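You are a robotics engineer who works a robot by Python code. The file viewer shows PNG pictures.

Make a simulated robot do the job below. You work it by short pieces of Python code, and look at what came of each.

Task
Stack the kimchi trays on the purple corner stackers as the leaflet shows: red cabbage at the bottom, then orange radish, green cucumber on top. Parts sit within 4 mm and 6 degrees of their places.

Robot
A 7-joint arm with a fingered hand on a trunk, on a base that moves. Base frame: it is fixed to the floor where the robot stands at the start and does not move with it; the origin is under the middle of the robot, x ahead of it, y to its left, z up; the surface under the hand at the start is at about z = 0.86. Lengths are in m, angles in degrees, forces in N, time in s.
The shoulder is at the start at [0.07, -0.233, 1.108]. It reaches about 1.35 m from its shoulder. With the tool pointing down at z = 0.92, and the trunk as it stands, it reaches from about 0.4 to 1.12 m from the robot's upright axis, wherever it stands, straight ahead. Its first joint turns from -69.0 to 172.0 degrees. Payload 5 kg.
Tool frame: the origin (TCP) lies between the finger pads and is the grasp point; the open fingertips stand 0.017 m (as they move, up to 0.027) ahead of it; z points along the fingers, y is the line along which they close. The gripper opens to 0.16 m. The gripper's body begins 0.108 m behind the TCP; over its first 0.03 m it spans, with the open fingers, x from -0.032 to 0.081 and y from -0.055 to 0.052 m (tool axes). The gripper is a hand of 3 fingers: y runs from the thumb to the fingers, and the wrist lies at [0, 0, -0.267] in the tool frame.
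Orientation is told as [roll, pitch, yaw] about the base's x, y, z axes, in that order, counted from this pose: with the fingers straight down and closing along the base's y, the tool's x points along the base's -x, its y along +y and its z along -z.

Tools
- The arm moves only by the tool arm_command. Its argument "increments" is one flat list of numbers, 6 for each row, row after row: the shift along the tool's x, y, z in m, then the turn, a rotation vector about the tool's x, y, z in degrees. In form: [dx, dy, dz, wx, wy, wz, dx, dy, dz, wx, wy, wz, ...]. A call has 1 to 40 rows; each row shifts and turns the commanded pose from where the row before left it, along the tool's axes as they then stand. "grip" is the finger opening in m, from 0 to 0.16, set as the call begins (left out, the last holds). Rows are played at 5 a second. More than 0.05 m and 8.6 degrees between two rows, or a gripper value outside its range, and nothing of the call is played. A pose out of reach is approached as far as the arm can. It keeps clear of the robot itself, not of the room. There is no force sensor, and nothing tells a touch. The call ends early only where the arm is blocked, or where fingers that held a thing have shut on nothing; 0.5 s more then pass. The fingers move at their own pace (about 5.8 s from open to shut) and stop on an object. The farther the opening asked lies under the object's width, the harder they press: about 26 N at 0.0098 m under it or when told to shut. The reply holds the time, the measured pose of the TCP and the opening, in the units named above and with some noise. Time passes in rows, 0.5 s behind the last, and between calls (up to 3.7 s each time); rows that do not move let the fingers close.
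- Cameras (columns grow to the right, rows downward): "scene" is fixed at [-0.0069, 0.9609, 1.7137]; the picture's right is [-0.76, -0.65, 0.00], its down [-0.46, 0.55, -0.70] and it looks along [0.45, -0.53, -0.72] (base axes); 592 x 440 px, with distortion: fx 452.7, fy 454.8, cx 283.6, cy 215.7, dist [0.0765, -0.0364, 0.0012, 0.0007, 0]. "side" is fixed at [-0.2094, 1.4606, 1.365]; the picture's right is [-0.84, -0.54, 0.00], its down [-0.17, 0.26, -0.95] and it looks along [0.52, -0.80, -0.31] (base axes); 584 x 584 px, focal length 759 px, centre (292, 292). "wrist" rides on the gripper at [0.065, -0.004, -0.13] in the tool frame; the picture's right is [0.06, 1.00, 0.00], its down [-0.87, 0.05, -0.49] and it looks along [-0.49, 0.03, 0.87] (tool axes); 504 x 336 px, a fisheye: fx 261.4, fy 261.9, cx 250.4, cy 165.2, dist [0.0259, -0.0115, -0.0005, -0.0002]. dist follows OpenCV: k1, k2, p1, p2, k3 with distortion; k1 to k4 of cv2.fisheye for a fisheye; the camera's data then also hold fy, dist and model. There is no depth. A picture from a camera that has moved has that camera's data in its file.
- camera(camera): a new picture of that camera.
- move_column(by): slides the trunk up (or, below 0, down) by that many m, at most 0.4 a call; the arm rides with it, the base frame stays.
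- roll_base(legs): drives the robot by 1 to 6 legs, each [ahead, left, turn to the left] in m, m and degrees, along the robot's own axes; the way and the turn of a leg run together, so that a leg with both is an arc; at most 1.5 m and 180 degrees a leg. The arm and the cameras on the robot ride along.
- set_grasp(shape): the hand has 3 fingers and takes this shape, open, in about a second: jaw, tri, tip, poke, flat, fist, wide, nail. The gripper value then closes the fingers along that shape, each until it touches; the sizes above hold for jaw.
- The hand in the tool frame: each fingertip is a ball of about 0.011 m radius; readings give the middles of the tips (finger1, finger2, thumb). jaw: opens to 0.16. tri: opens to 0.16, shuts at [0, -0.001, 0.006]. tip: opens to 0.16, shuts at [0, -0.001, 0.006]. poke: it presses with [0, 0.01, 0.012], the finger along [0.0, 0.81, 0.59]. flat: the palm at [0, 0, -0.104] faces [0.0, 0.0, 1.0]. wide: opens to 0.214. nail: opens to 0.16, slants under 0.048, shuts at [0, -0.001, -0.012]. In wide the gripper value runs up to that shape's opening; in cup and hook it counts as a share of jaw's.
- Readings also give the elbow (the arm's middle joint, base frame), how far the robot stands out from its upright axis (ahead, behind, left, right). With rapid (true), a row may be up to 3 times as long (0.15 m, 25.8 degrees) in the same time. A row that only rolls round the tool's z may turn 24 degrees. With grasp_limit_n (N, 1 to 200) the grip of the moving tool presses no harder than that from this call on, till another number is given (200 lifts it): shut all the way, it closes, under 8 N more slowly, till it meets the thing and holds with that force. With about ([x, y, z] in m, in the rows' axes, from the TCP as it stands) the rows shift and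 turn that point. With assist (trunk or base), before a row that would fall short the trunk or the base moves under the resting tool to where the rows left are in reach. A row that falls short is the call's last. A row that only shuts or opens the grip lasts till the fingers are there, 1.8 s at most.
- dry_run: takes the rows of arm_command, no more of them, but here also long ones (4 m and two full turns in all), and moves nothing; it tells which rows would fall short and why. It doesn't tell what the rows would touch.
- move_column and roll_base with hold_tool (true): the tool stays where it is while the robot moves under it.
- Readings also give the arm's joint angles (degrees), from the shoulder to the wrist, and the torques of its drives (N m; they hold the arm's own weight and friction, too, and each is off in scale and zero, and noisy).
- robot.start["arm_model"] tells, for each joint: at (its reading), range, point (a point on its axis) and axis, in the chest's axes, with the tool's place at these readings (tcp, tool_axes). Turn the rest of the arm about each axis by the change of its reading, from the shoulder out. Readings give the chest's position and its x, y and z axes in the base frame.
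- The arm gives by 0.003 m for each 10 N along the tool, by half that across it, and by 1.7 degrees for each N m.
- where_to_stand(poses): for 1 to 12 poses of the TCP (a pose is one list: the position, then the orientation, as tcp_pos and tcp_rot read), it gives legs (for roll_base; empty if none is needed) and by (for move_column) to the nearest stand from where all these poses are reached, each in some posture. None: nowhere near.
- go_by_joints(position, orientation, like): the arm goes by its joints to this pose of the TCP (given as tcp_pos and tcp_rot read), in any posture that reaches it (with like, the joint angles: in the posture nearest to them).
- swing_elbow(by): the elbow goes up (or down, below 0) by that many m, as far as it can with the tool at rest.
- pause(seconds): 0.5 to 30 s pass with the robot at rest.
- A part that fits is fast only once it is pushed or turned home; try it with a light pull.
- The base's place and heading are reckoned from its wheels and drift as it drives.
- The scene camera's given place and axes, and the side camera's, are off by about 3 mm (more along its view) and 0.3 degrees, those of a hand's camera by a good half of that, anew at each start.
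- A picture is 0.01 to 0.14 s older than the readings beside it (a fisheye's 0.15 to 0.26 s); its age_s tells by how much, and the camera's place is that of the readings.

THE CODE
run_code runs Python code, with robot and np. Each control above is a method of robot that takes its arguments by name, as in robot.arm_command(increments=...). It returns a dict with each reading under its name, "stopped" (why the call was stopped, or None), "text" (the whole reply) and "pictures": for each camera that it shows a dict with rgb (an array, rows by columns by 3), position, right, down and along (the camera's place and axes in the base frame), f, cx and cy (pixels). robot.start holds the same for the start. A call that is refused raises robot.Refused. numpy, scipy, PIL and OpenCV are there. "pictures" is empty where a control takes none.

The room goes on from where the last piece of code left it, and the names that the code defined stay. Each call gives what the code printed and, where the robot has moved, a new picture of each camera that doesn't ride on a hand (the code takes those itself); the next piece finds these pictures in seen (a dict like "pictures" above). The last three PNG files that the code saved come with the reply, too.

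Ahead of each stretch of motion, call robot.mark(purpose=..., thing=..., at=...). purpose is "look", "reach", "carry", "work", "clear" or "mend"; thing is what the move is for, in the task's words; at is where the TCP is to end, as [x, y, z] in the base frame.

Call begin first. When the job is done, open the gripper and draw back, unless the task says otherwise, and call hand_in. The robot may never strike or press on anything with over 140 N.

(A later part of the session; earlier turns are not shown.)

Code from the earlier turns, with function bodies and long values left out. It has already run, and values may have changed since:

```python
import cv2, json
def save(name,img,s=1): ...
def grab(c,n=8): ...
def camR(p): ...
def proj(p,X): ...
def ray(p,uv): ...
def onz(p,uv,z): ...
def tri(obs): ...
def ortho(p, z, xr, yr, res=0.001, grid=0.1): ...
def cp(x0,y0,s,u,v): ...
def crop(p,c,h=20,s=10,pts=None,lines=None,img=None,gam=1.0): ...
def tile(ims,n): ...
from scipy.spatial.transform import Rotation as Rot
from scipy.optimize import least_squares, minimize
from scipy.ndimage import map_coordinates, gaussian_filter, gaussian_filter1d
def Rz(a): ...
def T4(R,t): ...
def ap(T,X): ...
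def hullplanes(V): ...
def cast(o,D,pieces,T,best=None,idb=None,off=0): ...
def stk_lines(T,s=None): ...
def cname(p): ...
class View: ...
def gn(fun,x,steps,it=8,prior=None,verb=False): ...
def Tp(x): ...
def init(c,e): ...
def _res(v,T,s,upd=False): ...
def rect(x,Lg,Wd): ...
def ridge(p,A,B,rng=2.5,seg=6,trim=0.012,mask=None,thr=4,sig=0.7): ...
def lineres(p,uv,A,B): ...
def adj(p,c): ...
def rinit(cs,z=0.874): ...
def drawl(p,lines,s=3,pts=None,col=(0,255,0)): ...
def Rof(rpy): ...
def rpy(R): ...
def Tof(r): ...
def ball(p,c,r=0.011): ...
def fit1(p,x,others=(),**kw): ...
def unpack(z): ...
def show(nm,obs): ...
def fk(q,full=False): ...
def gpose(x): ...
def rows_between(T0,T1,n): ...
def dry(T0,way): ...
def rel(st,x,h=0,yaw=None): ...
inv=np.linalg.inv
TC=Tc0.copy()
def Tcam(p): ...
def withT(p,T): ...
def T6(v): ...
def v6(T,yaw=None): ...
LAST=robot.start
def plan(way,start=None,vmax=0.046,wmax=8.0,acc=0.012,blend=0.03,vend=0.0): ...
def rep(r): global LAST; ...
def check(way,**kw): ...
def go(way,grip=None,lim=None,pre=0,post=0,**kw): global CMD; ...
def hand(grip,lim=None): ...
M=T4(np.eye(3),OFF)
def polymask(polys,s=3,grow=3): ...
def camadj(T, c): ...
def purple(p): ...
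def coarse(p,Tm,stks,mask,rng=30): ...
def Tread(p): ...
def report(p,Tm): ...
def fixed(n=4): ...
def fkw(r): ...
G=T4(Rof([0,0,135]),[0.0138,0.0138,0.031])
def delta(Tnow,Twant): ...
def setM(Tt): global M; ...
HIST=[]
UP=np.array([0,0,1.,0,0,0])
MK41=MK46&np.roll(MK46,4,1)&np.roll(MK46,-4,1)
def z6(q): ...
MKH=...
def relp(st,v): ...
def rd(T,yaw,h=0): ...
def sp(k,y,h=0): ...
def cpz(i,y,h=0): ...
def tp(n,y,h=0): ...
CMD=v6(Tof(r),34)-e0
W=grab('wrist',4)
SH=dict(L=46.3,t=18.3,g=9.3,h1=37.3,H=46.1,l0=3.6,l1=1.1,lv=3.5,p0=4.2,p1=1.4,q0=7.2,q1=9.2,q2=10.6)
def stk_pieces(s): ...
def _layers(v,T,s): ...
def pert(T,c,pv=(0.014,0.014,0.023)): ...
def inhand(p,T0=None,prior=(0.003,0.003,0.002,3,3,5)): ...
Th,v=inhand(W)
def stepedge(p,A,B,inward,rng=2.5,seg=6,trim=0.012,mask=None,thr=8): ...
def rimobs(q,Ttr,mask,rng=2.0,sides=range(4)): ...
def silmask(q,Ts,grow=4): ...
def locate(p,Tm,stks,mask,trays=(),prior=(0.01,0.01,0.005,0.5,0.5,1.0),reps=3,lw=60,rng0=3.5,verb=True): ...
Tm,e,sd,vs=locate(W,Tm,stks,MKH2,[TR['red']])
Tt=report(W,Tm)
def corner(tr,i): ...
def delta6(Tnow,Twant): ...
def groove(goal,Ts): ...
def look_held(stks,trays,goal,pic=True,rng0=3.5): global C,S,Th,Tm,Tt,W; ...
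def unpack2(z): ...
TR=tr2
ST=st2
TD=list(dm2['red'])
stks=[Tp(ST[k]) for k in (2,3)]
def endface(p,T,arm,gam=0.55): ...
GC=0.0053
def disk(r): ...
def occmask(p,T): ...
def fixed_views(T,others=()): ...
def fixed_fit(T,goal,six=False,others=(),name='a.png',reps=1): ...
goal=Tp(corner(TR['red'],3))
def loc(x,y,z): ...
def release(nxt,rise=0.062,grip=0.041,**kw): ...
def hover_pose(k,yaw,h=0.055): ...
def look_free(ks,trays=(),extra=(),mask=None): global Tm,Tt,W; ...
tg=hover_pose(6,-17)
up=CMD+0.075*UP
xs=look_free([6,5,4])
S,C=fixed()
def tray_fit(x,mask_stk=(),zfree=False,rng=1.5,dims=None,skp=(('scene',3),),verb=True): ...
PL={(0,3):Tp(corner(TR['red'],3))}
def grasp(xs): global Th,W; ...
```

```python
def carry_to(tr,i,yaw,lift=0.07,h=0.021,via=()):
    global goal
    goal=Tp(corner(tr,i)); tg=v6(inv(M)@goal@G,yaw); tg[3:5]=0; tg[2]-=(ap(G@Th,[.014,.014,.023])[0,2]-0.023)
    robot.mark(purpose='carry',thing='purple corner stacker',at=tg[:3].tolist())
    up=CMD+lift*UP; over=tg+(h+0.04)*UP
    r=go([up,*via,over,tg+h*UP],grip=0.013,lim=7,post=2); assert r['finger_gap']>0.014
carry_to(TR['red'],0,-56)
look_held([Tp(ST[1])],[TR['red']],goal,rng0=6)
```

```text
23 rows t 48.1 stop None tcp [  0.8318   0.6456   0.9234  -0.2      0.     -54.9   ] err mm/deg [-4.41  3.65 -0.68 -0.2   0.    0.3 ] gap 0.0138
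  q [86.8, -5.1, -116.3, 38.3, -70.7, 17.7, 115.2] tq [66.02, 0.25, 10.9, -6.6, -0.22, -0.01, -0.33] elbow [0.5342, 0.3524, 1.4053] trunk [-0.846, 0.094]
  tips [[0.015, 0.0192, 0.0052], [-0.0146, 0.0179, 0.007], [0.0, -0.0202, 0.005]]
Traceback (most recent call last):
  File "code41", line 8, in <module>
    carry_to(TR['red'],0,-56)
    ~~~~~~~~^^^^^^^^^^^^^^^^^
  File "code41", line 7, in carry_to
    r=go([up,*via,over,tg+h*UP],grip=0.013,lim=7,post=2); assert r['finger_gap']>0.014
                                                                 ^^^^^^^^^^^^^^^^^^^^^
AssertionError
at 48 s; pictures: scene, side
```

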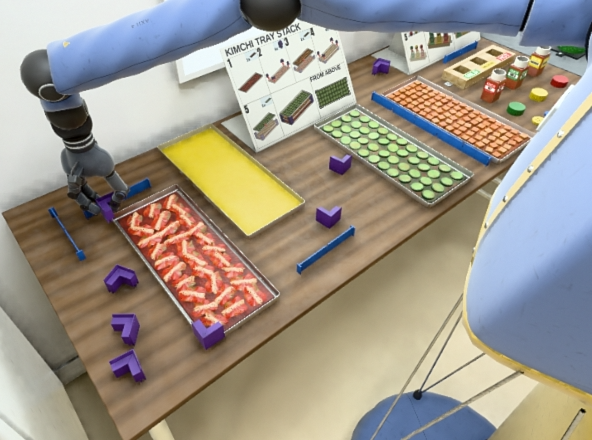

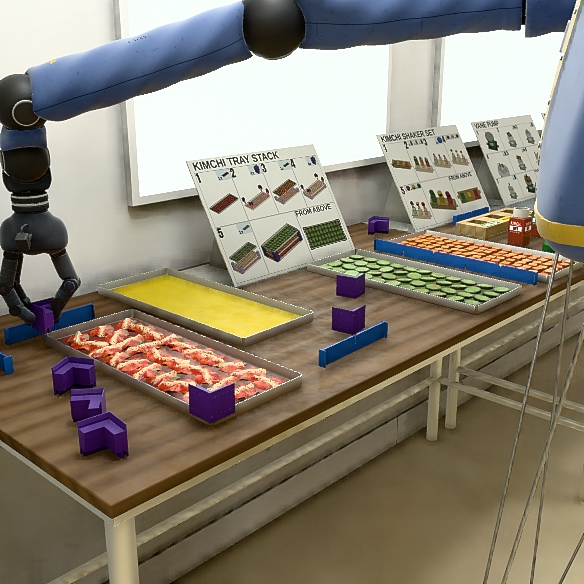

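```python
def carry_to(tr,i,yaw,lift=0.07,h=0.021,via=(),over=0.04):
    global goal
    goal=Tp(corner(tr,i)); tg=v6(inv(M)@goal@G,yaw); tg[3:5]=0; tg[2]-=(ap(G@Th,[.014,.014,.023])[0,2]-0.023)
    robot.mark(purpose='carry',thing='purple corner stacker',at=tg[:3].tolist())
    go([CMD+lift*UP,*via,tg+(h+over)*UP,tg+h*UP],grip=0.013,lim=7,post=2)
look_held([],[TR['red']],goal,rng0=6)
```

```text
in hand: centre shift mm [-1.06 -0.29 -1.87] turn [ 1.25  0.54 -0.09] rms 2.87
rims [(1, 'r', 15, -0.01, 0.06), (3, 'e', 19, 0.02, 0.08)] stackers 0
tool in map [  0.8456   0.6319   0.9121  -0.1795   0.0894 -55.2504] map-reading [ 12.72 -14.86 -11.94   0.09   0.09  -0.26] rotvec [ 0.119  -0.0217 -0.259 ]
map - tcp reading [ 13.84 -13.75 -11.26   0.02   0.09  -0.35]
groove error mm: corner [ 5.17 -5.46 19.47] arm x end [-5.2  19.22] arm y end [ 4.92 20.4 ] turn [1.31 0.36 0.36]
at 48 s; pictures: c.png, b.png
```

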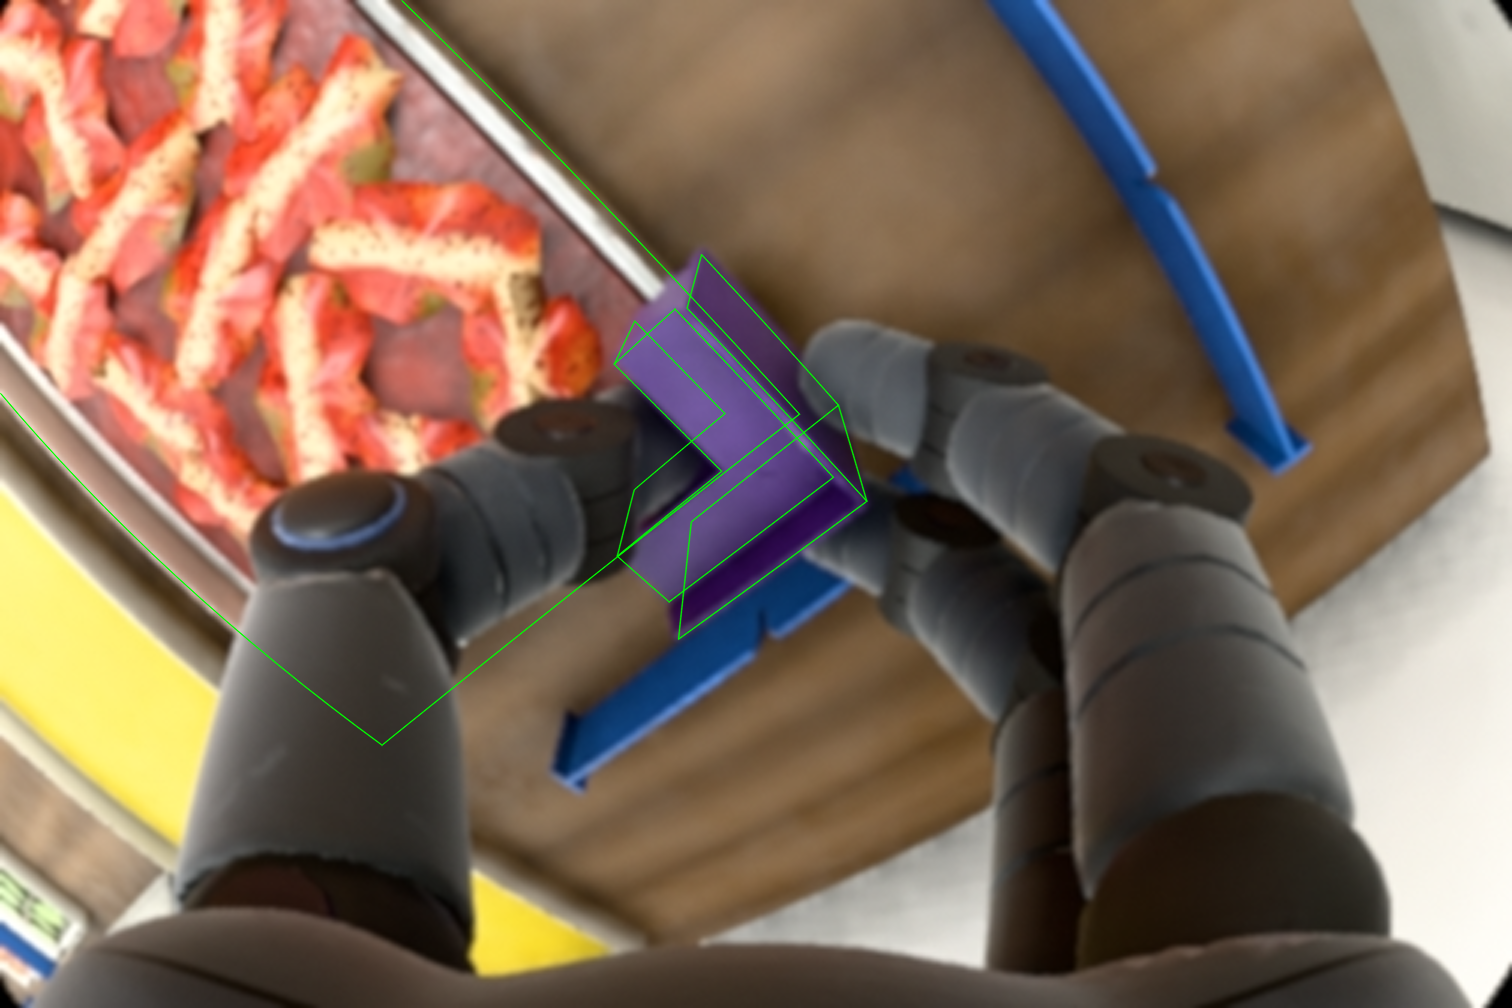

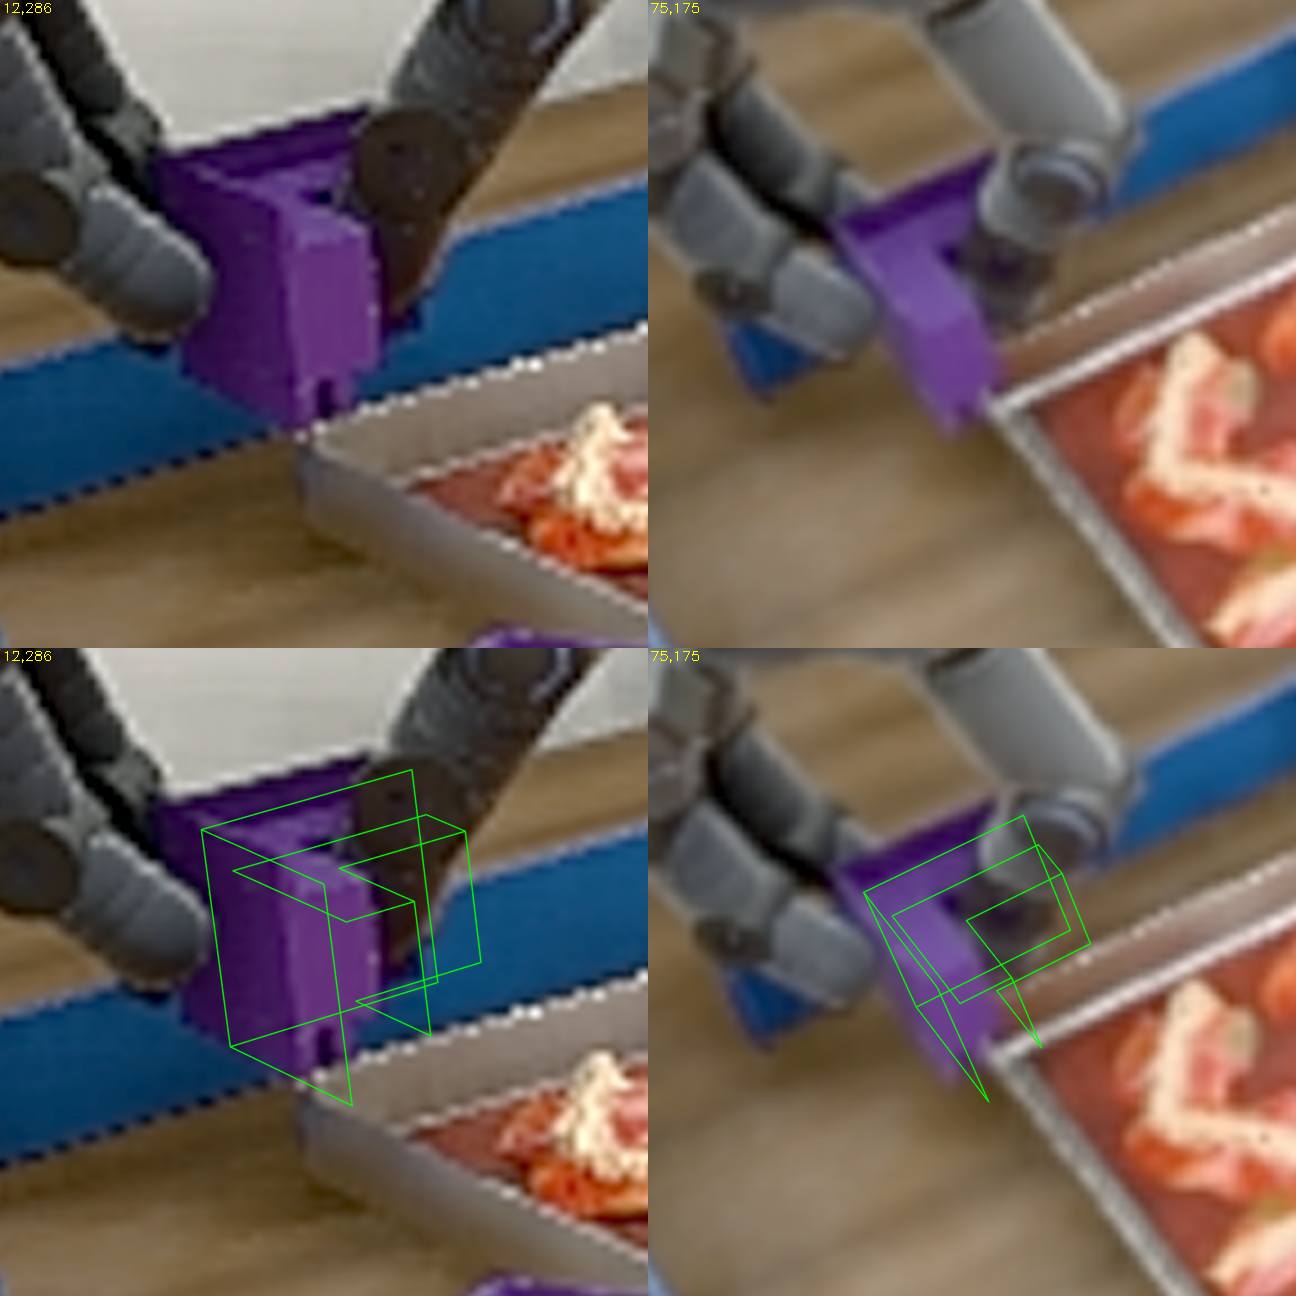

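```python
def coarse_fixed(T,others=(),rng=0.016):
    """3D shift of a stacker by purple overlap in both fixed cameras"""
    cs=[]
    for p in (S,C):
        a=(purple(p)*1.25-0.25)*(silmask(p,others,1) if len(others) else 1); r=20
        a=cv2.copyMakeBorder(a.astype(np.float32),r,r,r,r,cv2.BORDER_CONSTANT,value=0)
        m=(~silmask(p,[T],0)).astype(np.float32); m=m-(cv2.dilate(m,disk(4))-m)*0.7
        cs.append(cv2.matchTemplate(a,m,cv2.TM_CCORR))
    g=np.arange(-rng,rng,0.0005); D=np.stack(np.meshgrid(g,g,np.arange(-0.006,0.006,0.0005)),-1).reshape(-1,3); X=ap(T,[.016,.016,.025]); sc=-np.sum((D/[0.01,0.01,0.003])**2,1)*3
    for p,c in zip((S,C),cs):
        s=proj(p,X+D)-proj(p,X)+20; sc=sc+map_coordinates(c,[s[:,1],s[:,0]],order=1,mode='nearest')
    d=D[sc.argmax()]; print('coarse shift',np.round(d*1e3,1)); return d
def inhand(p,T0=None,prior=(0.003,0.003,0.002,3,3,5),multi=True):
    q=withT(p,TC); T=inv(G) if T0 is None else T0; st=[2e-4,2e-4,4e-4,0.6,0.6,0.5]
    v=View(q,T,ss=2,mar=4,nb=16,mask=MKH)
    c,e,sd=gn(lambda c,u:v.res(pert(T,c),SH,u),np.zeros(6),st,it=7,prior=prior); T=pert(T,c)
    v=View(q,T,ss=2,mar=5,nb=16,mask=MKH); out=[]
    for a in ((0,-2.5,2.5) if multi else (0,)):
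        T1=pert(T,np.array([0,0,0,a,0,0]),pv=(0.014,0.014,0.042))
        c,e,sd=gn(lambda c,u:v.res(pert(T1,c),SH,u),np.zeros(6),st,it=8,prior=prior); T1=pert(T1,c)
        v.wt[:]=1; v.res(T1,SH,True); out.append((np.mean(v.res(T1,SH,True)**2)**0.5,T1))
    e,T=min(out,key=lambda o:o[0]); v.res(T,SH); pin(T,np.round([o[0] for o in out],2)); return T,v
def pin(T,e=''):
    D=G@T; print('in hand: centre shift mm',np.round((ap(D,[.014,.014,.023])[0]-[.014,.014,.023])*1e3,2),'turn',np.round(np.degrees(Rot.from_matrix(D[:3,:3]).as_rotvec()),2),e)
def joint(stks,trays,others,lw=60):
    global Tm,Th,Tt
    Tr=M@Tof(LAST)@TC
    for k in range(2):
        q=withT(W,Tm); mk=MKH&silmask(withT(W,TC),[Th]); Tm0,Th0=Tm,Th
        vh=View(withT(W,TC),Th,ss=2,mar=4,nb=16,mask=MKH); vf=fixed_views(Tm@inv(TC)@Th,others)
        sk=[T for T in stks if (~silmask(q,[T],0)&mk).sum()>150]; vs=[View(q,T,ss=2,mar=4,nb=9,mask=mk) for T in sk]
        mk2=mk&silmask(q,stks); ro=sum([rimobs(q,Tp(x),mk2,2.0 if k==0 else 1.5) for x in trays],[]); cache={}
        def f(c,u):
            Tn=camadj(Tm0,c[:6]); T=pert(Th0,c[6:]); D=Tm0@inv(Tn); qn=withT(W,Tn); ka,kb=('a',*c[:6]),('b',*c[6:])
            if u: cache.clear()
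            ra=cache[ka] if ka in cache else [v.res(D@U,SH,u)*0.6 for v,U in zip(vs,sk)]
            rb=cache[kb] if kb in cache else [vh.res(T,SH,u)*0.7]
            if not u: cache[ka]=ra; cache[kb]=rb
            r=ra+rb+[v.res(Tn@inv(TC)@T,SH,u) for v in vf]
            for i,ty,uv,A,B in ro:
                e=lineres(qn,uv,A,B); r.append(lw*e/(1+(e/0.5)**2)**0.25)
            r.append(np.degrees(Rot.from_matrix(Tn[:3,:3]@Tr[:3,:3].T).as_rotvec())/[0.2,0.2,0.5]*lw*0.7)
            return np.concatenate(r)
        c,e,sd=gn(f,np.zeros(12),[3e-4,3e-4,4e-4,0.3,0.3,0.3,2e-4,2e-4,4e-4,0.6,0.6,0.5],it=6,prior=[.003]*3+[.5]*3+[.002]*3+[2]*3)
        Tm=camadj(Tm0,c[:6]); Th=pert(Th0,c[6:])
    print('joint rims',[(i,ty,len(uv),round(float(np.median(lineres(withT(W,Tm),uv,A,B))),2)) for i,ty,uv,A,B in ro],'stackers',len(vs),'fixed',len(vf))
    Tt=Tm@inv(TC); pin(Th)
FREE={1,2,3,4,5,8}
def allstk(): return [Tp(ST[k]) for k in FREE]+list(PL.values())
def look_held(trays,first=False,pic=True):
    global W,Th,Tm,Tt,S,C
    W=grab('wrist',4); S,C=fixed(); oth=allstk(); Th,v=inhand(W,Th); mk=MKH&silmask(withT(W,TC),[Th])
    Tm=M@Tof(LAST)@TC
    if first: Tm=T4(np.eye(3),coarse_fixed(Tm@inv(TC)@Th,oth))@Tm
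    T0=Tm@inv(TC)@Th; Tf=fixed_fit(T0,goal,others=oth,name=None,reps=2); Tm=T4(np.eye(3),Tf[:3,3]-T0[:3,3])@Tm
    joint(oth,trays,oth); setM(Tt); print('JOINT',end=' '); groove(goal,Tt@Th)
    if pic:
        q=withT(W,Tm); a=drawl(q,[rect(x,*TD) for x in trays]+sum([stk_lines(T) for T in oth+[Tt@Th]],[]),3); X=ap(Tt@Th,[.015,.015,.02])
        b=np.hstack([crop(p,proj(p,X)[0],27,7,lines=ls,gam=0.7) for p in (S,C) for ls in (None,stk_lines(Tt@Th))])
        save('c.png',np.vstack([a,b]))
look_held([TR['red']],first=True)
```

```text
in hand: centre shift mm [-0.78 -1.15 -0.82] turn [-0.14  0.64  0.04] [2.75 2.74 2.75]
coarse shift [10.   2.5  2.5]
fixed cams: shift mm [-0.31  0.2  -0.08] sd [0.15 0.12 0.08] ['side', 'scene']
groove error mm: corner [ -4.01 -10.66  23.67] arm x end [-10.41  23.32] arm y end [-4.26 23.68] turn [0.   0.5  0.34]
joint rims [(1, 'r', 16, 0.0), (3, 'e', 20, 0.01)] stackers 0 fixed 2
in hand: centre shift mm [-0.7  -1.2  -0.55] turn [-0.05  0.57  0.1 ] 
map - tcp reading [ 23.48 -11.36  -8.43  -0.04   0.05  -0.37]
JOINT groove error mm: corner [ -3.46 -11.    23.8 ] arm x end [-10.63  23.54] arm y end [-3.84 23.86] turn [0.09 0.37 0.53]
at 48 s; pictures: c.png
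```

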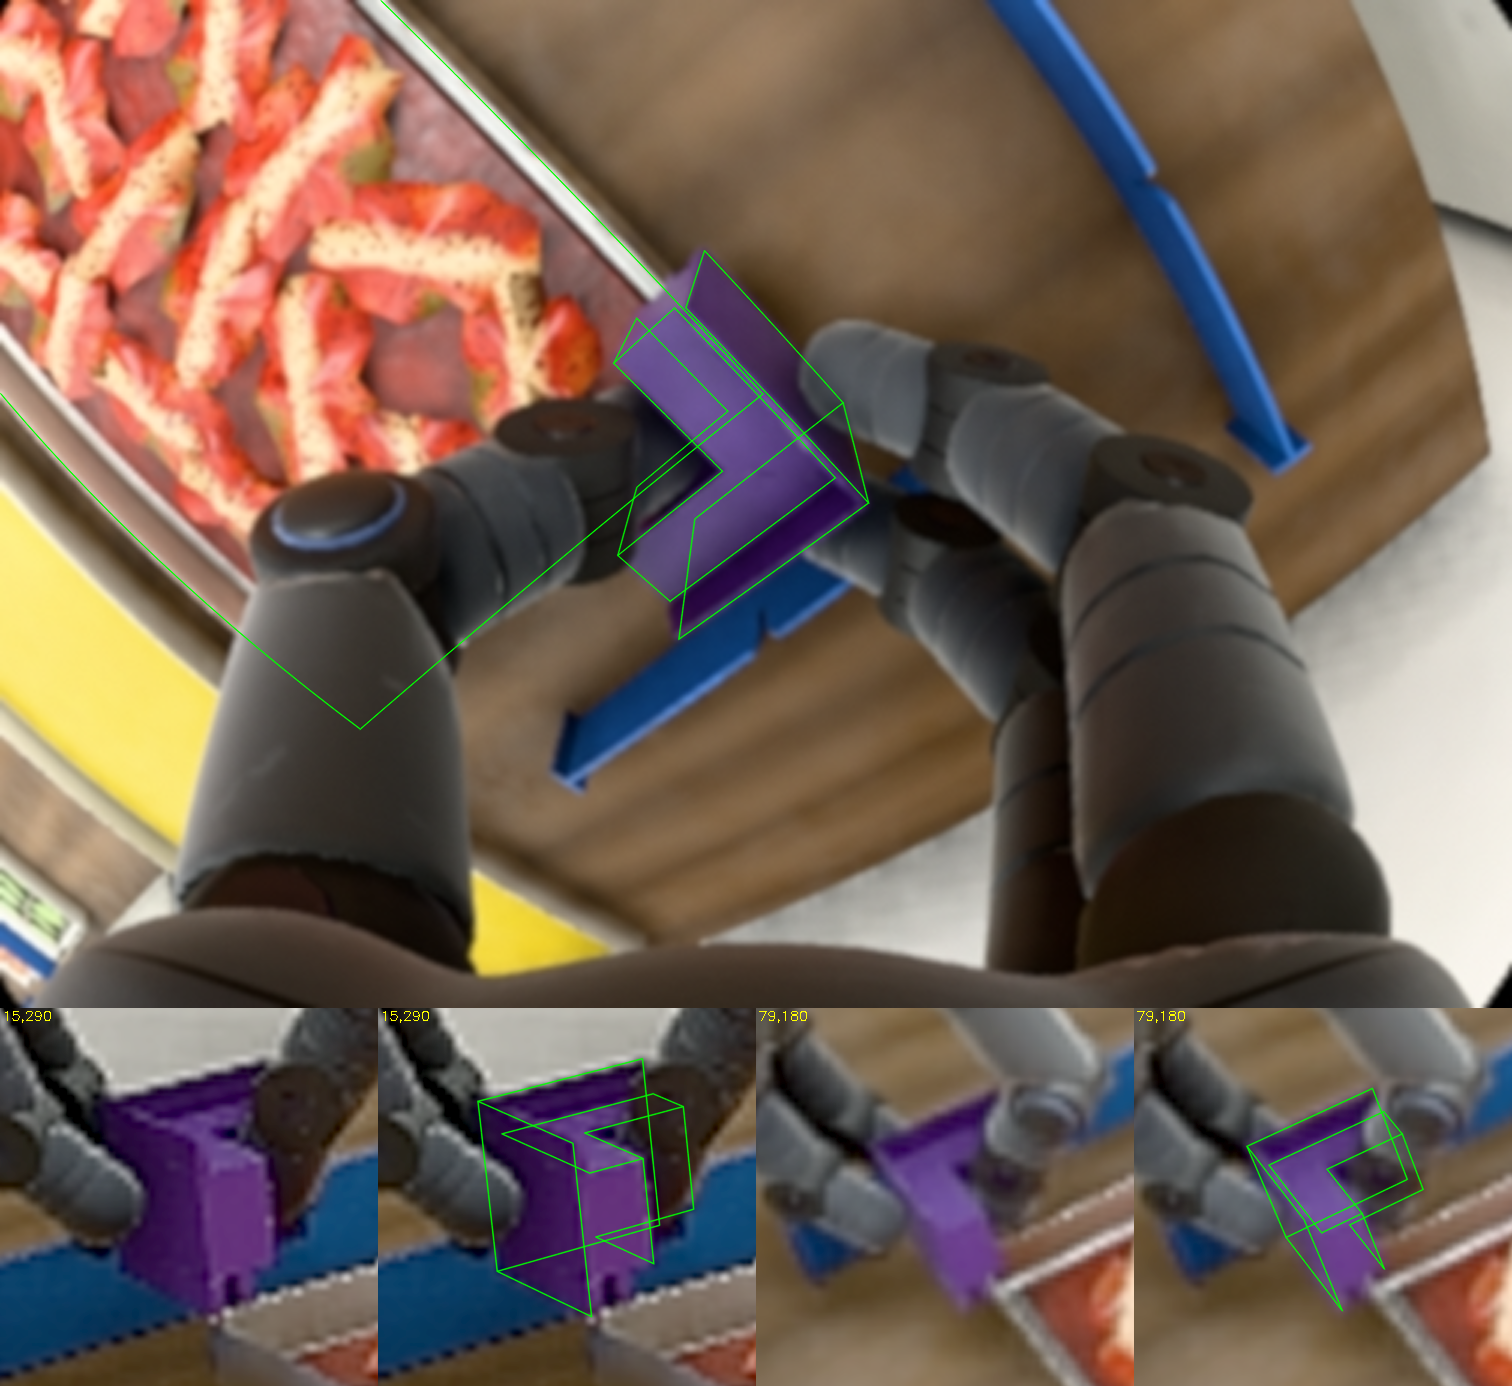

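```python
def align(h,bias=(0.2,0.2),acc=0.004,post=1,rot=1.0):
    Tw=goal@T4(np.eye(3),np.r_[bias,h]*1e-3); d=delta6(Tt,Tw@inv(Th))
    dr=np.where(np.abs(d[3:])>0.35,d[3:],0)*rot
    k=np.array([0.015,0.015,0]); Tn=T6(v6(Tt,CMD[5])+np.r_[0,0,0,dr]); d=np.r_[ap(Tw,k)[0]-ap(Tn@Th,k)[0],dr]
    print('move',np.round(d*[1e3,1e3,1e3,1,1,1],2)); return go([CMD+d],acc=acc,post=post)
r=align(11.5)
look_held([TR['red']])
```

```text
move [ -5.75 -10.23 -12.25   0.     0.    -0.53]
5 rows t 49.2 stop None tcp [  0.8268   0.6338   0.9124  -0.2      0.1    -55.4   ] err mm/deg [-3.66  2.08  0.57 -0.2   0.1   0.32] gap 0.0138
  q [86.3, -3.1, -115.3, 41.5, -70.0, 15.7, 116.6] tq [65.41, -1.35, 11.65, -5.99, -0.1, 0.1, -0.36] elbow [0.5403, 0.3361, 1.4033] trunk [-0.846, 0.094]
  tips [[0.015, 0.0192, 0.0052], [-0.0146, 0.0179, 0.007], [0.0, -0.0202, 0.005]]
in hand: centre shift mm [-0.67 -1.52 -0.1 ] turn [-0.57  0.91  0.15] [2.82 2.81 2.82]
fixed cams: shift mm [-0.16  0.06 -0.11] sd [0.24 0.15 0.14] ['side', 'scene']
groove error mm: corner [ 0.    1.57 12.19] arm x end [ 1.53 11.7 ] arm y end [ 0.04 11.84] turn [-0.5   0.7  -0.05]
joint rims [(0, 'r', 5, -0.01), (1, 'r', 16, 0.03), (3, 'e', 18, -0.01)] stackers 0 fixed 2
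in hand: centre shift mm [-0.83 -1.   -0.84] turn [ 0.26  0.52 -0.09] 
map - tcp reading [ 22.57 -11.13  -9.02  -0.06  -0.01  -0.27]
JOINT groove error mm: corner [ 0.02  1.87 11.87] arm x end [ 1.82 11.67] arm y end [ 0.07 12.14] turn [ 0.38  0.27 -0.07]
at 49 s; pictures: scene, side, c.png
```

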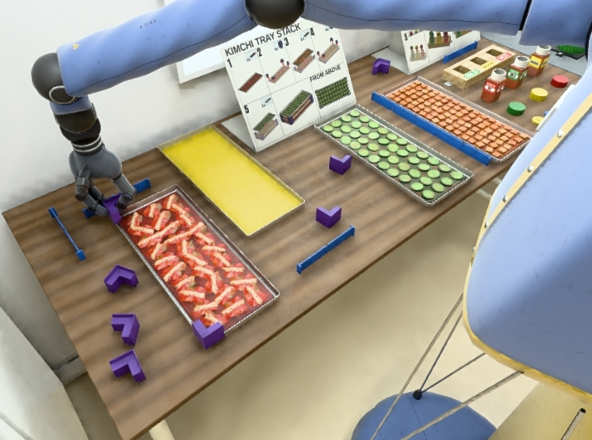

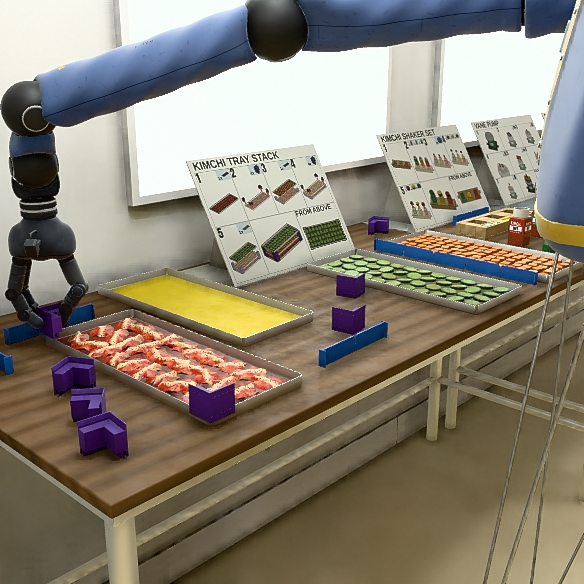

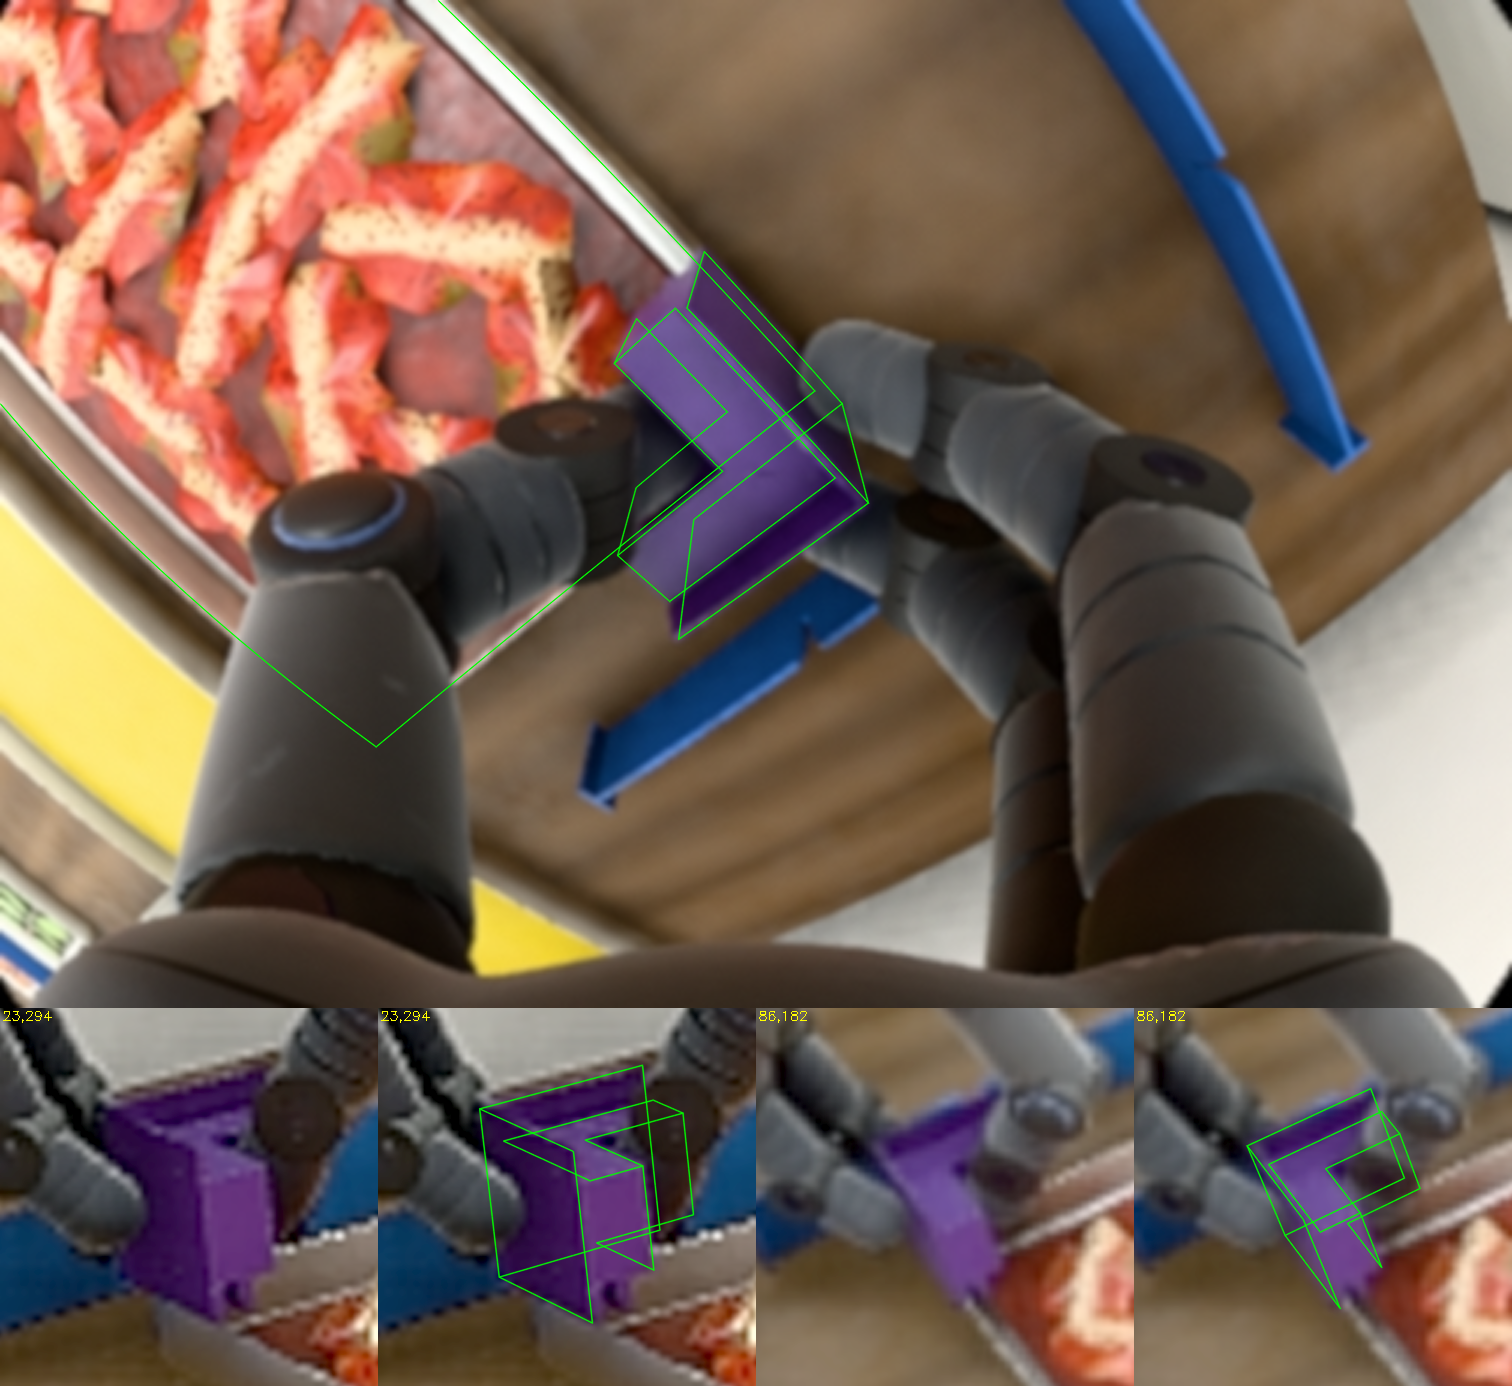

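```python
r=align(9.8,acc=0.003)
look_held([TR['red']],pic=False)
def gerr():
    D=inv(goal)@Tt@Th; k=np.array([[GC,GC,0],[0.046,GC,0],[GC,0.046,0]]); e=(ap(D,k)-k)*1e3
    return np.array([e[0,0],e[0,1],e[1,1],e[2,0]]),e[:,2].mean()
print(gerr())
```

```text
move [ 0.28  1.45 -2.09  0.    0.46  0.  ]
3 rows t 50.1 stop None tcp [  0.8278   0.6338   0.9096   0.1      0.7    -55.4   ] err mm/deg [-2.94  0.63 -0.14  0.1   0.24  0.32] gap 0.0138
  q [86.0, -2.6, -114.9, 41.8, -69.4, 15.6, 116.5] tq [64.0, -1.03, 12.42, -5.12, 0.02, 0.23, -0.21] elbow [0.5401, 0.3314, 1.4022] trunk [-0.846, 0.094]
  tips [[0.015, 0.0192, 0.0052], [-0.0146, 0.0179, 0.007], [0.0, -0.0202, 0.005]]
in hand: centre shift mm [-0.73 -1.5   0.17] turn [-0.24  1.54  0.09] [2.9 2.9 2.9]
fixed cams: shift mm [0.03 0.02 0.06] sd [0.2  0.14 0.11] ['side', 'scene']
groove error mm: corner [-0.58  1.27  9.09] arm x end [1.18 8.3 ] arm y end [-0.5   8.51] turn [-0.81  1.12 -0.12]
joint rims [(0, 'r', 6, 0.05), (1, 'r', 15, 0.01), (3, 'e', 18, 0.04)] stackers 0 fixed 2
in hand: centre shift mm [-0.82 -0.97 -0.84] turn [ 0.22  0.41 -0.19] 
map - tcp reading [ 21.71 -10.66  -9.41   0.02   0.02  -0.3 ]
JOINT groove error mm: corner [0.09 1.01 8.76] arm x end [0.87 8.77] arm y end [0.23 8.49] turn [-0.37 -0.02 -0.2 ]
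(array([0.0923, 1.0066, 0.8673, 0.2318]), np.float64(8.671444534224069))
at 50 s; pictures: scene, side
```

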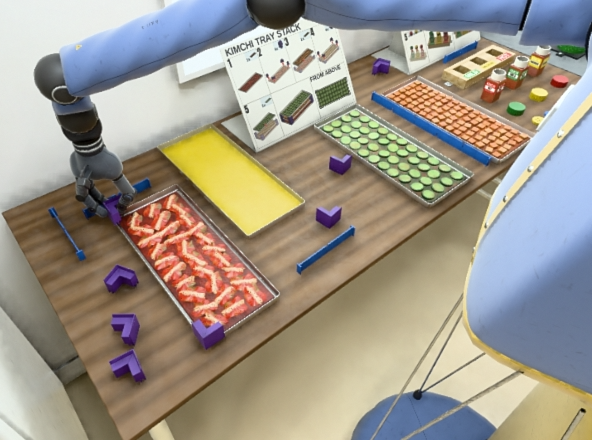

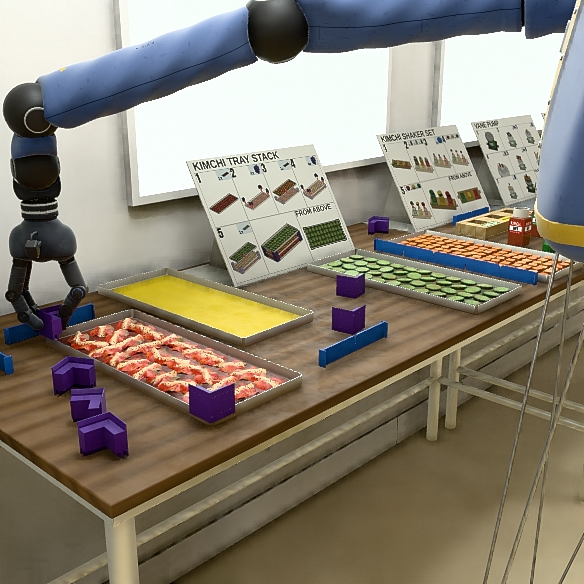

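```python
def seat(trays):
    e,h=gerr(); cx,cy=-(e[0]+e[3])/2+0.2,-(e[1]+e[2])/2+0.2
    go([CMD+loc(cx,cy,-0.6),CMD+loc(cx,cy,-(h-3.5))],acc=0.002,blend=0.001,post=1)
    look_held(trays,pic=False); e,h=gerr()
    if h>6.0: print('NOT ENTERED'); look_held(trays); return False
    cx,cy=-(e[0]+e[3])/2,-(e[1]+e[2])/2
    go([CMD+loc(0.7*cx,0.7*cy,-(h+2.5))],acc=0.003,post=1)
    look_held(trays); e,h=gerr(); return h<1.5
print(seat([TR['red']]))
```

```text
5 rows t 51.5 stop None tcp [  0.8268   0.6348   0.9052   0.1      0.7    -55.4   ] err mm/deg [-4.04  0.9   0.63  0.1   0.24  0.32] gap 0.0136
  q [85.6, -3.2, -115.8, 41.0, -68.7, 16.2, 116.6] tq [63.94, -1.95, 11.11, -6.44, 0.06, 0.29, -0.3] elbow [0.5399, 0.3358, 1.4027] trunk [-0.846, 0.094]
  tips [[0.0153, 0.0196, 0.0071], [-0.0146, 0.0179, 0.007], [0.0, -0.0202, 0.005]]
in hand: centre shift mm [-0.7  -1.1  -0.56] turn [1.75 2.2  0.01] [2.94 2.92 2.93]
fixed cams: shift mm [ 0.21 -0.06 -0.01] sd [0.21 0.13 0.13] ['side', 'scene']
groove error mm: corner [0.95 0.04 3.91] arm x end [-0.09  2.65] arm y end [1.11 4.75] turn [ 1.19  1.77 -0.2 ]
joint rims [(0, 'r', 7, -0.01), (1, 'r', 15, 0.0), (3, 'e', 19, -0.02)] stackers 0 fixed 2
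in hand: centre shift mm [-0.66 -1.13 -0.3 ] turn [ 1.89  2.16 -0.05] 
map - tcp reading [ 21.93 -10.21 -10.54  -0.04   0.01  -0.25]
JOINT groove error mm: corner [0.63 0.24 3.78] arm x end [0.25 2.57] arm y end [0.65 4.73] turn [ 1.34  1.7  -0.01]
4 rows t 52.3 stop None tcp [  0.8281   0.6354   0.9009   0.1      0.7    -55.4   ] err mm/deg [-3.21  1.41  2.52  0.1   0.24  0.32] gap 0.0137
  q [85.2, -3.5, -116.0, 40.1, -68.6, 16.3, 116.2] tq [63.05, -3.08, 10.95, -5.41, 0.38, 0.21, -0.35] elbow [0.5359, 0.3374, 1.3987] trunk [-0.851, 0.089]
  tips [[0.0153, 0.0196, 0.0071], [-0.0146, 0.0179, 0.007], [0.0, -0.0202, 0.005]]
in hand: centre shift mm [-0.01 -0.61  0.22] turn [ 3.26  0.79 -0.53] [2.98 2.98 2.98]
fixed cams: shift mm [-0.46  0.22 -0.12] sd [0.23 0.13 0.13] ['side', 'scene']
groove error mm: corner [ 0.27  1.75 -0.49] arm x end [ 1.24 -0.76] arm y end [0.79 1.42] turn [ 2.7   0.36 -0.73]
joint rims [(0, 'r', 7, 0.03), (1, 'r', 14, -0.01), (3, 'e', 19, -0.0)] stackers 0 fixed 2
in hand: centre shift mm [-0.06 -0.85  0.2 ] turn [ 2.28  0.88 -0.36] 
map - tcp reading [ 21.71 -11.04 -10.3   -0.03  -0.    -0.27]
JOINT groove error mm: corner [ 0.59  0.77 -0.04] arm x end [ 0.54 -0.35] arm y end [0.82 1.2 ] turn [ 1.74  0.43 -0.33]
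True
at 52 s; pictures: scene, side, c.png
```

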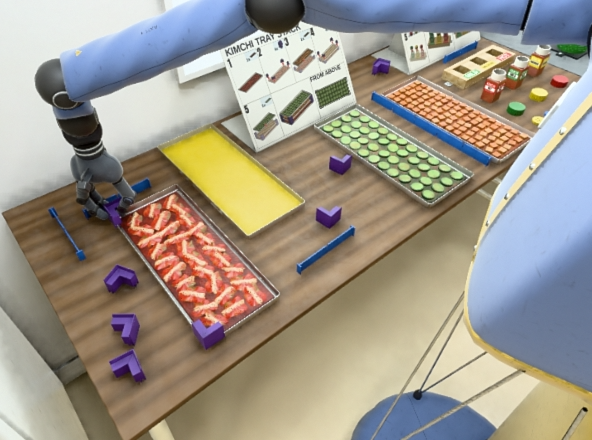

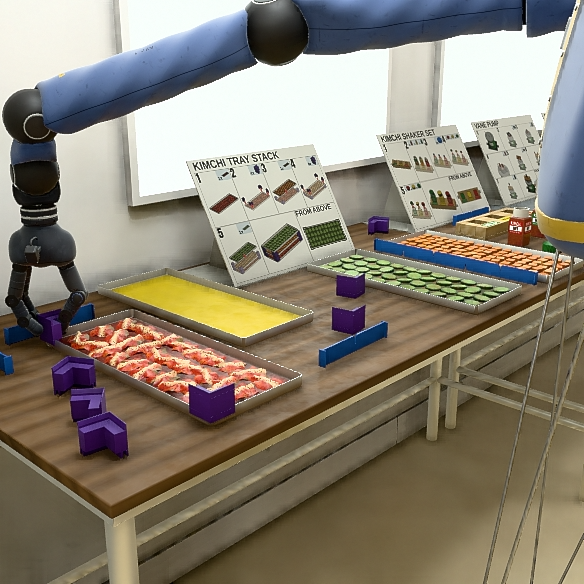

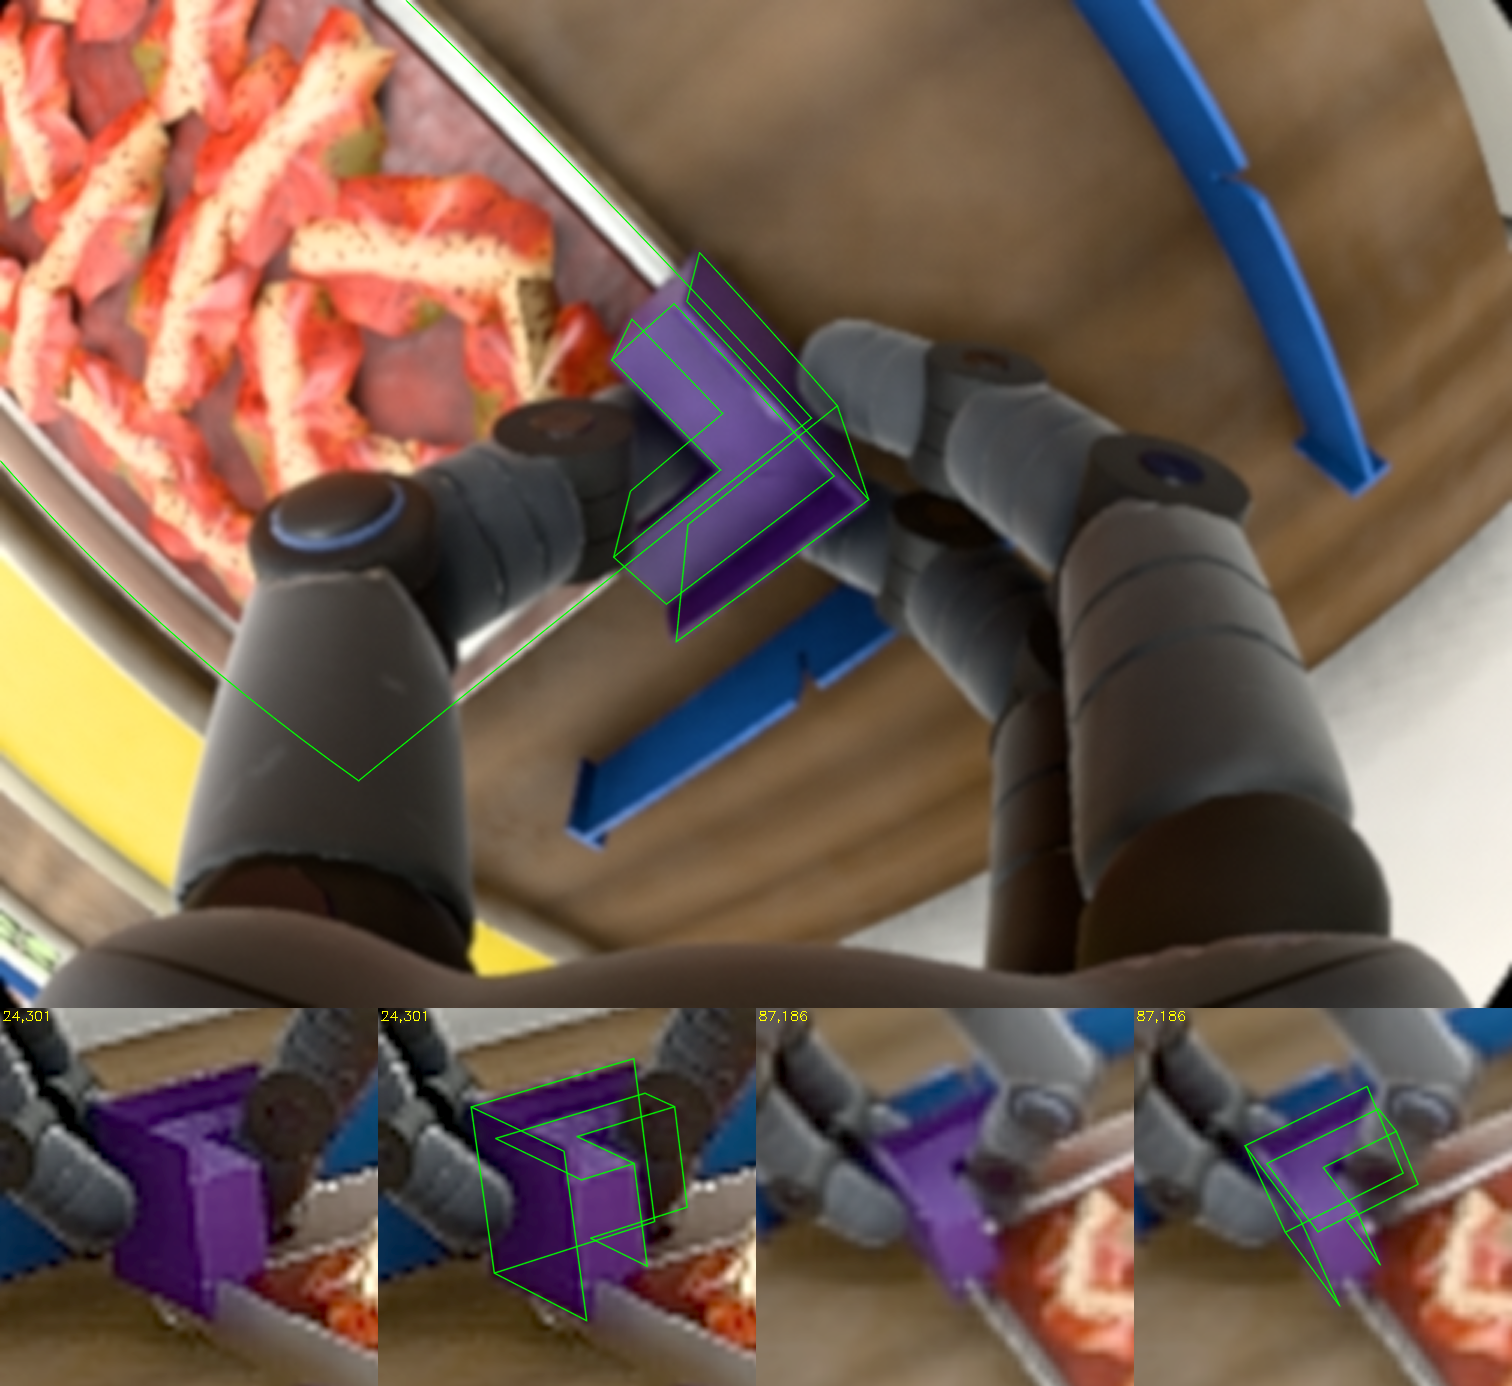

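```python
H0=[i for i,h in enumerate(HIST) if h[1][1]>0.6][1]
HIST=[h for i,h in enumerate(HIST) if i>=H0 and not (h[1][0]>0.8 and h[2][0]-h[1][0]<0.018)]
def kern(A,B):
    fa=lambda X:np.c_[np.ones(len(X))*20,(X[:,:2]-[0.55,0.4])*15,2*np.cos(np.radians(X[:,5])),2*np.sin(np.radians(X[:,5]))]
    d=np.linalg.norm(A[:,None,:3]-B[None,:,:3],axis=2); return fa(A)@fa(B).T+9*np.exp(-d**2/(2*0.25**2))
def predict(v,col):
    A=np.array([h[2] for h in HIST]); Y=np.array([(h[2]-h[col])[[0,1,2,5]] for h in HIST])
    o=(kern(np.array([v]),A)@np.linalg.solve(kern(A,A)+2.0*np.eye(len(A)),Y))[0]; return np.r_[o[:3],0,0,o[3]]
def cmd_for(T,yaw):
    v=v6(T,yaw); return v-predict(v,0)
def guessM():
    global M
    b=v6(Tof(LAST),CMD[5]); o=predict(b,1); R=Rz(o[5]); M=T4(R,b[:3]+o[:3]-R@b[:3])
def reach(k,yaw,rise=0.075,via=(),h=0.055,over=0.025):
    tg=cmd_for(Tp(ST[k])@G,yaw); robot.mark(purpose='reach',thing='purple corner stacker',at=tg[:3].tolist())
    go([CMD+rise*UP,*via,tg+(h+over)*UP,tg+h*UP],post=1); guessM()
def carry_to(tr,i,yaw,lift=0.07,h=0.019,via=(),over=0.04):
    global goal
    goal=Tp(corner(tr,i)); tg=cmd_for(goal@G,yaw); tg[2]-=(ap(G@Th,[.014,.014,.023])[0,2]-0.023)
    robot.mark(purpose='carry',thing='purple corner stacker',at=tg[:3].tolist())
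    go([CMD+lift*UP,*via,tg+(h+over)*UP,tg+h*UP],grip=0.013,lim=7,post=2); guessM()
def verify(tr,lev,keys):
    global S,C
    S,C=fixed(); ims=[]
    for i in keys:
        g=Tp(corner(tr,i)); print('corner',i,end=' '); T=fixed_fit(g,g,six=True,reps=2,name=None,others=[U for U in allstk() if np.linalg.norm(U[:3,3]-g[:3,3])>0.02]); PL[(lev,i)]=g
        ims.append(np.vstack([crop(p,proj(p,ap(g,[.02,.02,.02]))[0],27,7,gam=0.7) for p in (S,C)]))
    save('b.png',np.hstack(ims))
release(None); PL[(0,0)]=goal
reach(4,45)
xs=look_free([4,5],[TR['red']])
verify(TR['red'],0,[3,0]); xr=tray_fit(TR['red'],allstk())
```

```text
4 rows t 54.1 stop None tcp [  0.8284   0.6361   0.9012   0.1      0.7    -55.4   ] err mm/deg [-2.91  2.11  0.32  0.1   0.24  0.32] gap 0.0403
  q [85.3, -3.3, -115.8, 40.5, -68.6, 16.2, 116.3] tq [64.97, -2.87, 10.99, -6.42, -0.07, 0.12, -0.32] elbow [0.5391, 0.3367, 1.399] trunk [-0.851, 0.089]
  tips [[0.0144, 0.0314, 0.0071], [-0.0151, 0.0316, 0.0068], [0.0002, -0.0328, 0.0046]]
19 rows t 58.8 stop None tcp [ 0.4149  0.288   0.9435  0.2     0.2    45.1   ] err mm/deg [-1.91  2.17  1.15  0.2   0.2   0.03] gap 0.0403
  q [96.8, 39.0, -123.6, 133.5, -64.7, -15.5, 57.3] tq [40.95, -2.65, 13.01, 3.54, 0.0, -0.02, -0.13] elbow [0.5289, -0.0716, 1.4911] trunk [-0.851, 0.089]
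  tips [[0.0144, 0.0314, 0.0071], [-0.0151, 0.0316, 0.0068], [0.0002, -0.0328, 0.0046]]
tool in map [ 0.426   0.2766  0.9353  0.2658  0.4935 44.8969] map-reading [ 12.85 -10.69  -9.58   0.34   0.14  -0.13] rotvec [ 0.139   0.3412 -0.1369]
map - tcp reading [ 11.05 -11.39  -8.16   0.07   0.29  -0.2 ]
target refit [ 0.2   0.21  0.   -0.67] 2.263687217206543
corner 3 fixed cams: shift mm [ 0.14  0.33 -0.24] sd [0.08 0.09 0.08] ['side', 'scene']
groove error mm: corner [-0.32  0.94 -0.26] arm x end [ 0.93 -0.47] arm y end [-0.31 -0.17] turn [ 0.13  0.29 -0.02]
corner 0 fixed cams: shift mm [-0.05 -0.02  0.02] sd [0.16 0.11 0.09] ['side', 'scene']
groove error mm: corner [0.13 0.27 0.09] arm x end [ 0.33 -0.32] arm y end [0.07 0.03] turn [-0.09  0.57  0.08]
tray change mm/deg [ 0.04  0.04 -0.    0.01] [('si', 0, 9, -0.0), ('si', 1, 28, 0.05), ('si', 2, 11, 0.1), ('si', 3, 20, 0.0), ('sc', 0, 7, -0.0), ('sc', 1, 23, -0.1), ('sc', 2, 10, -0.09)]
at 59 s; pictures: scene, side, c.png, b.png
```

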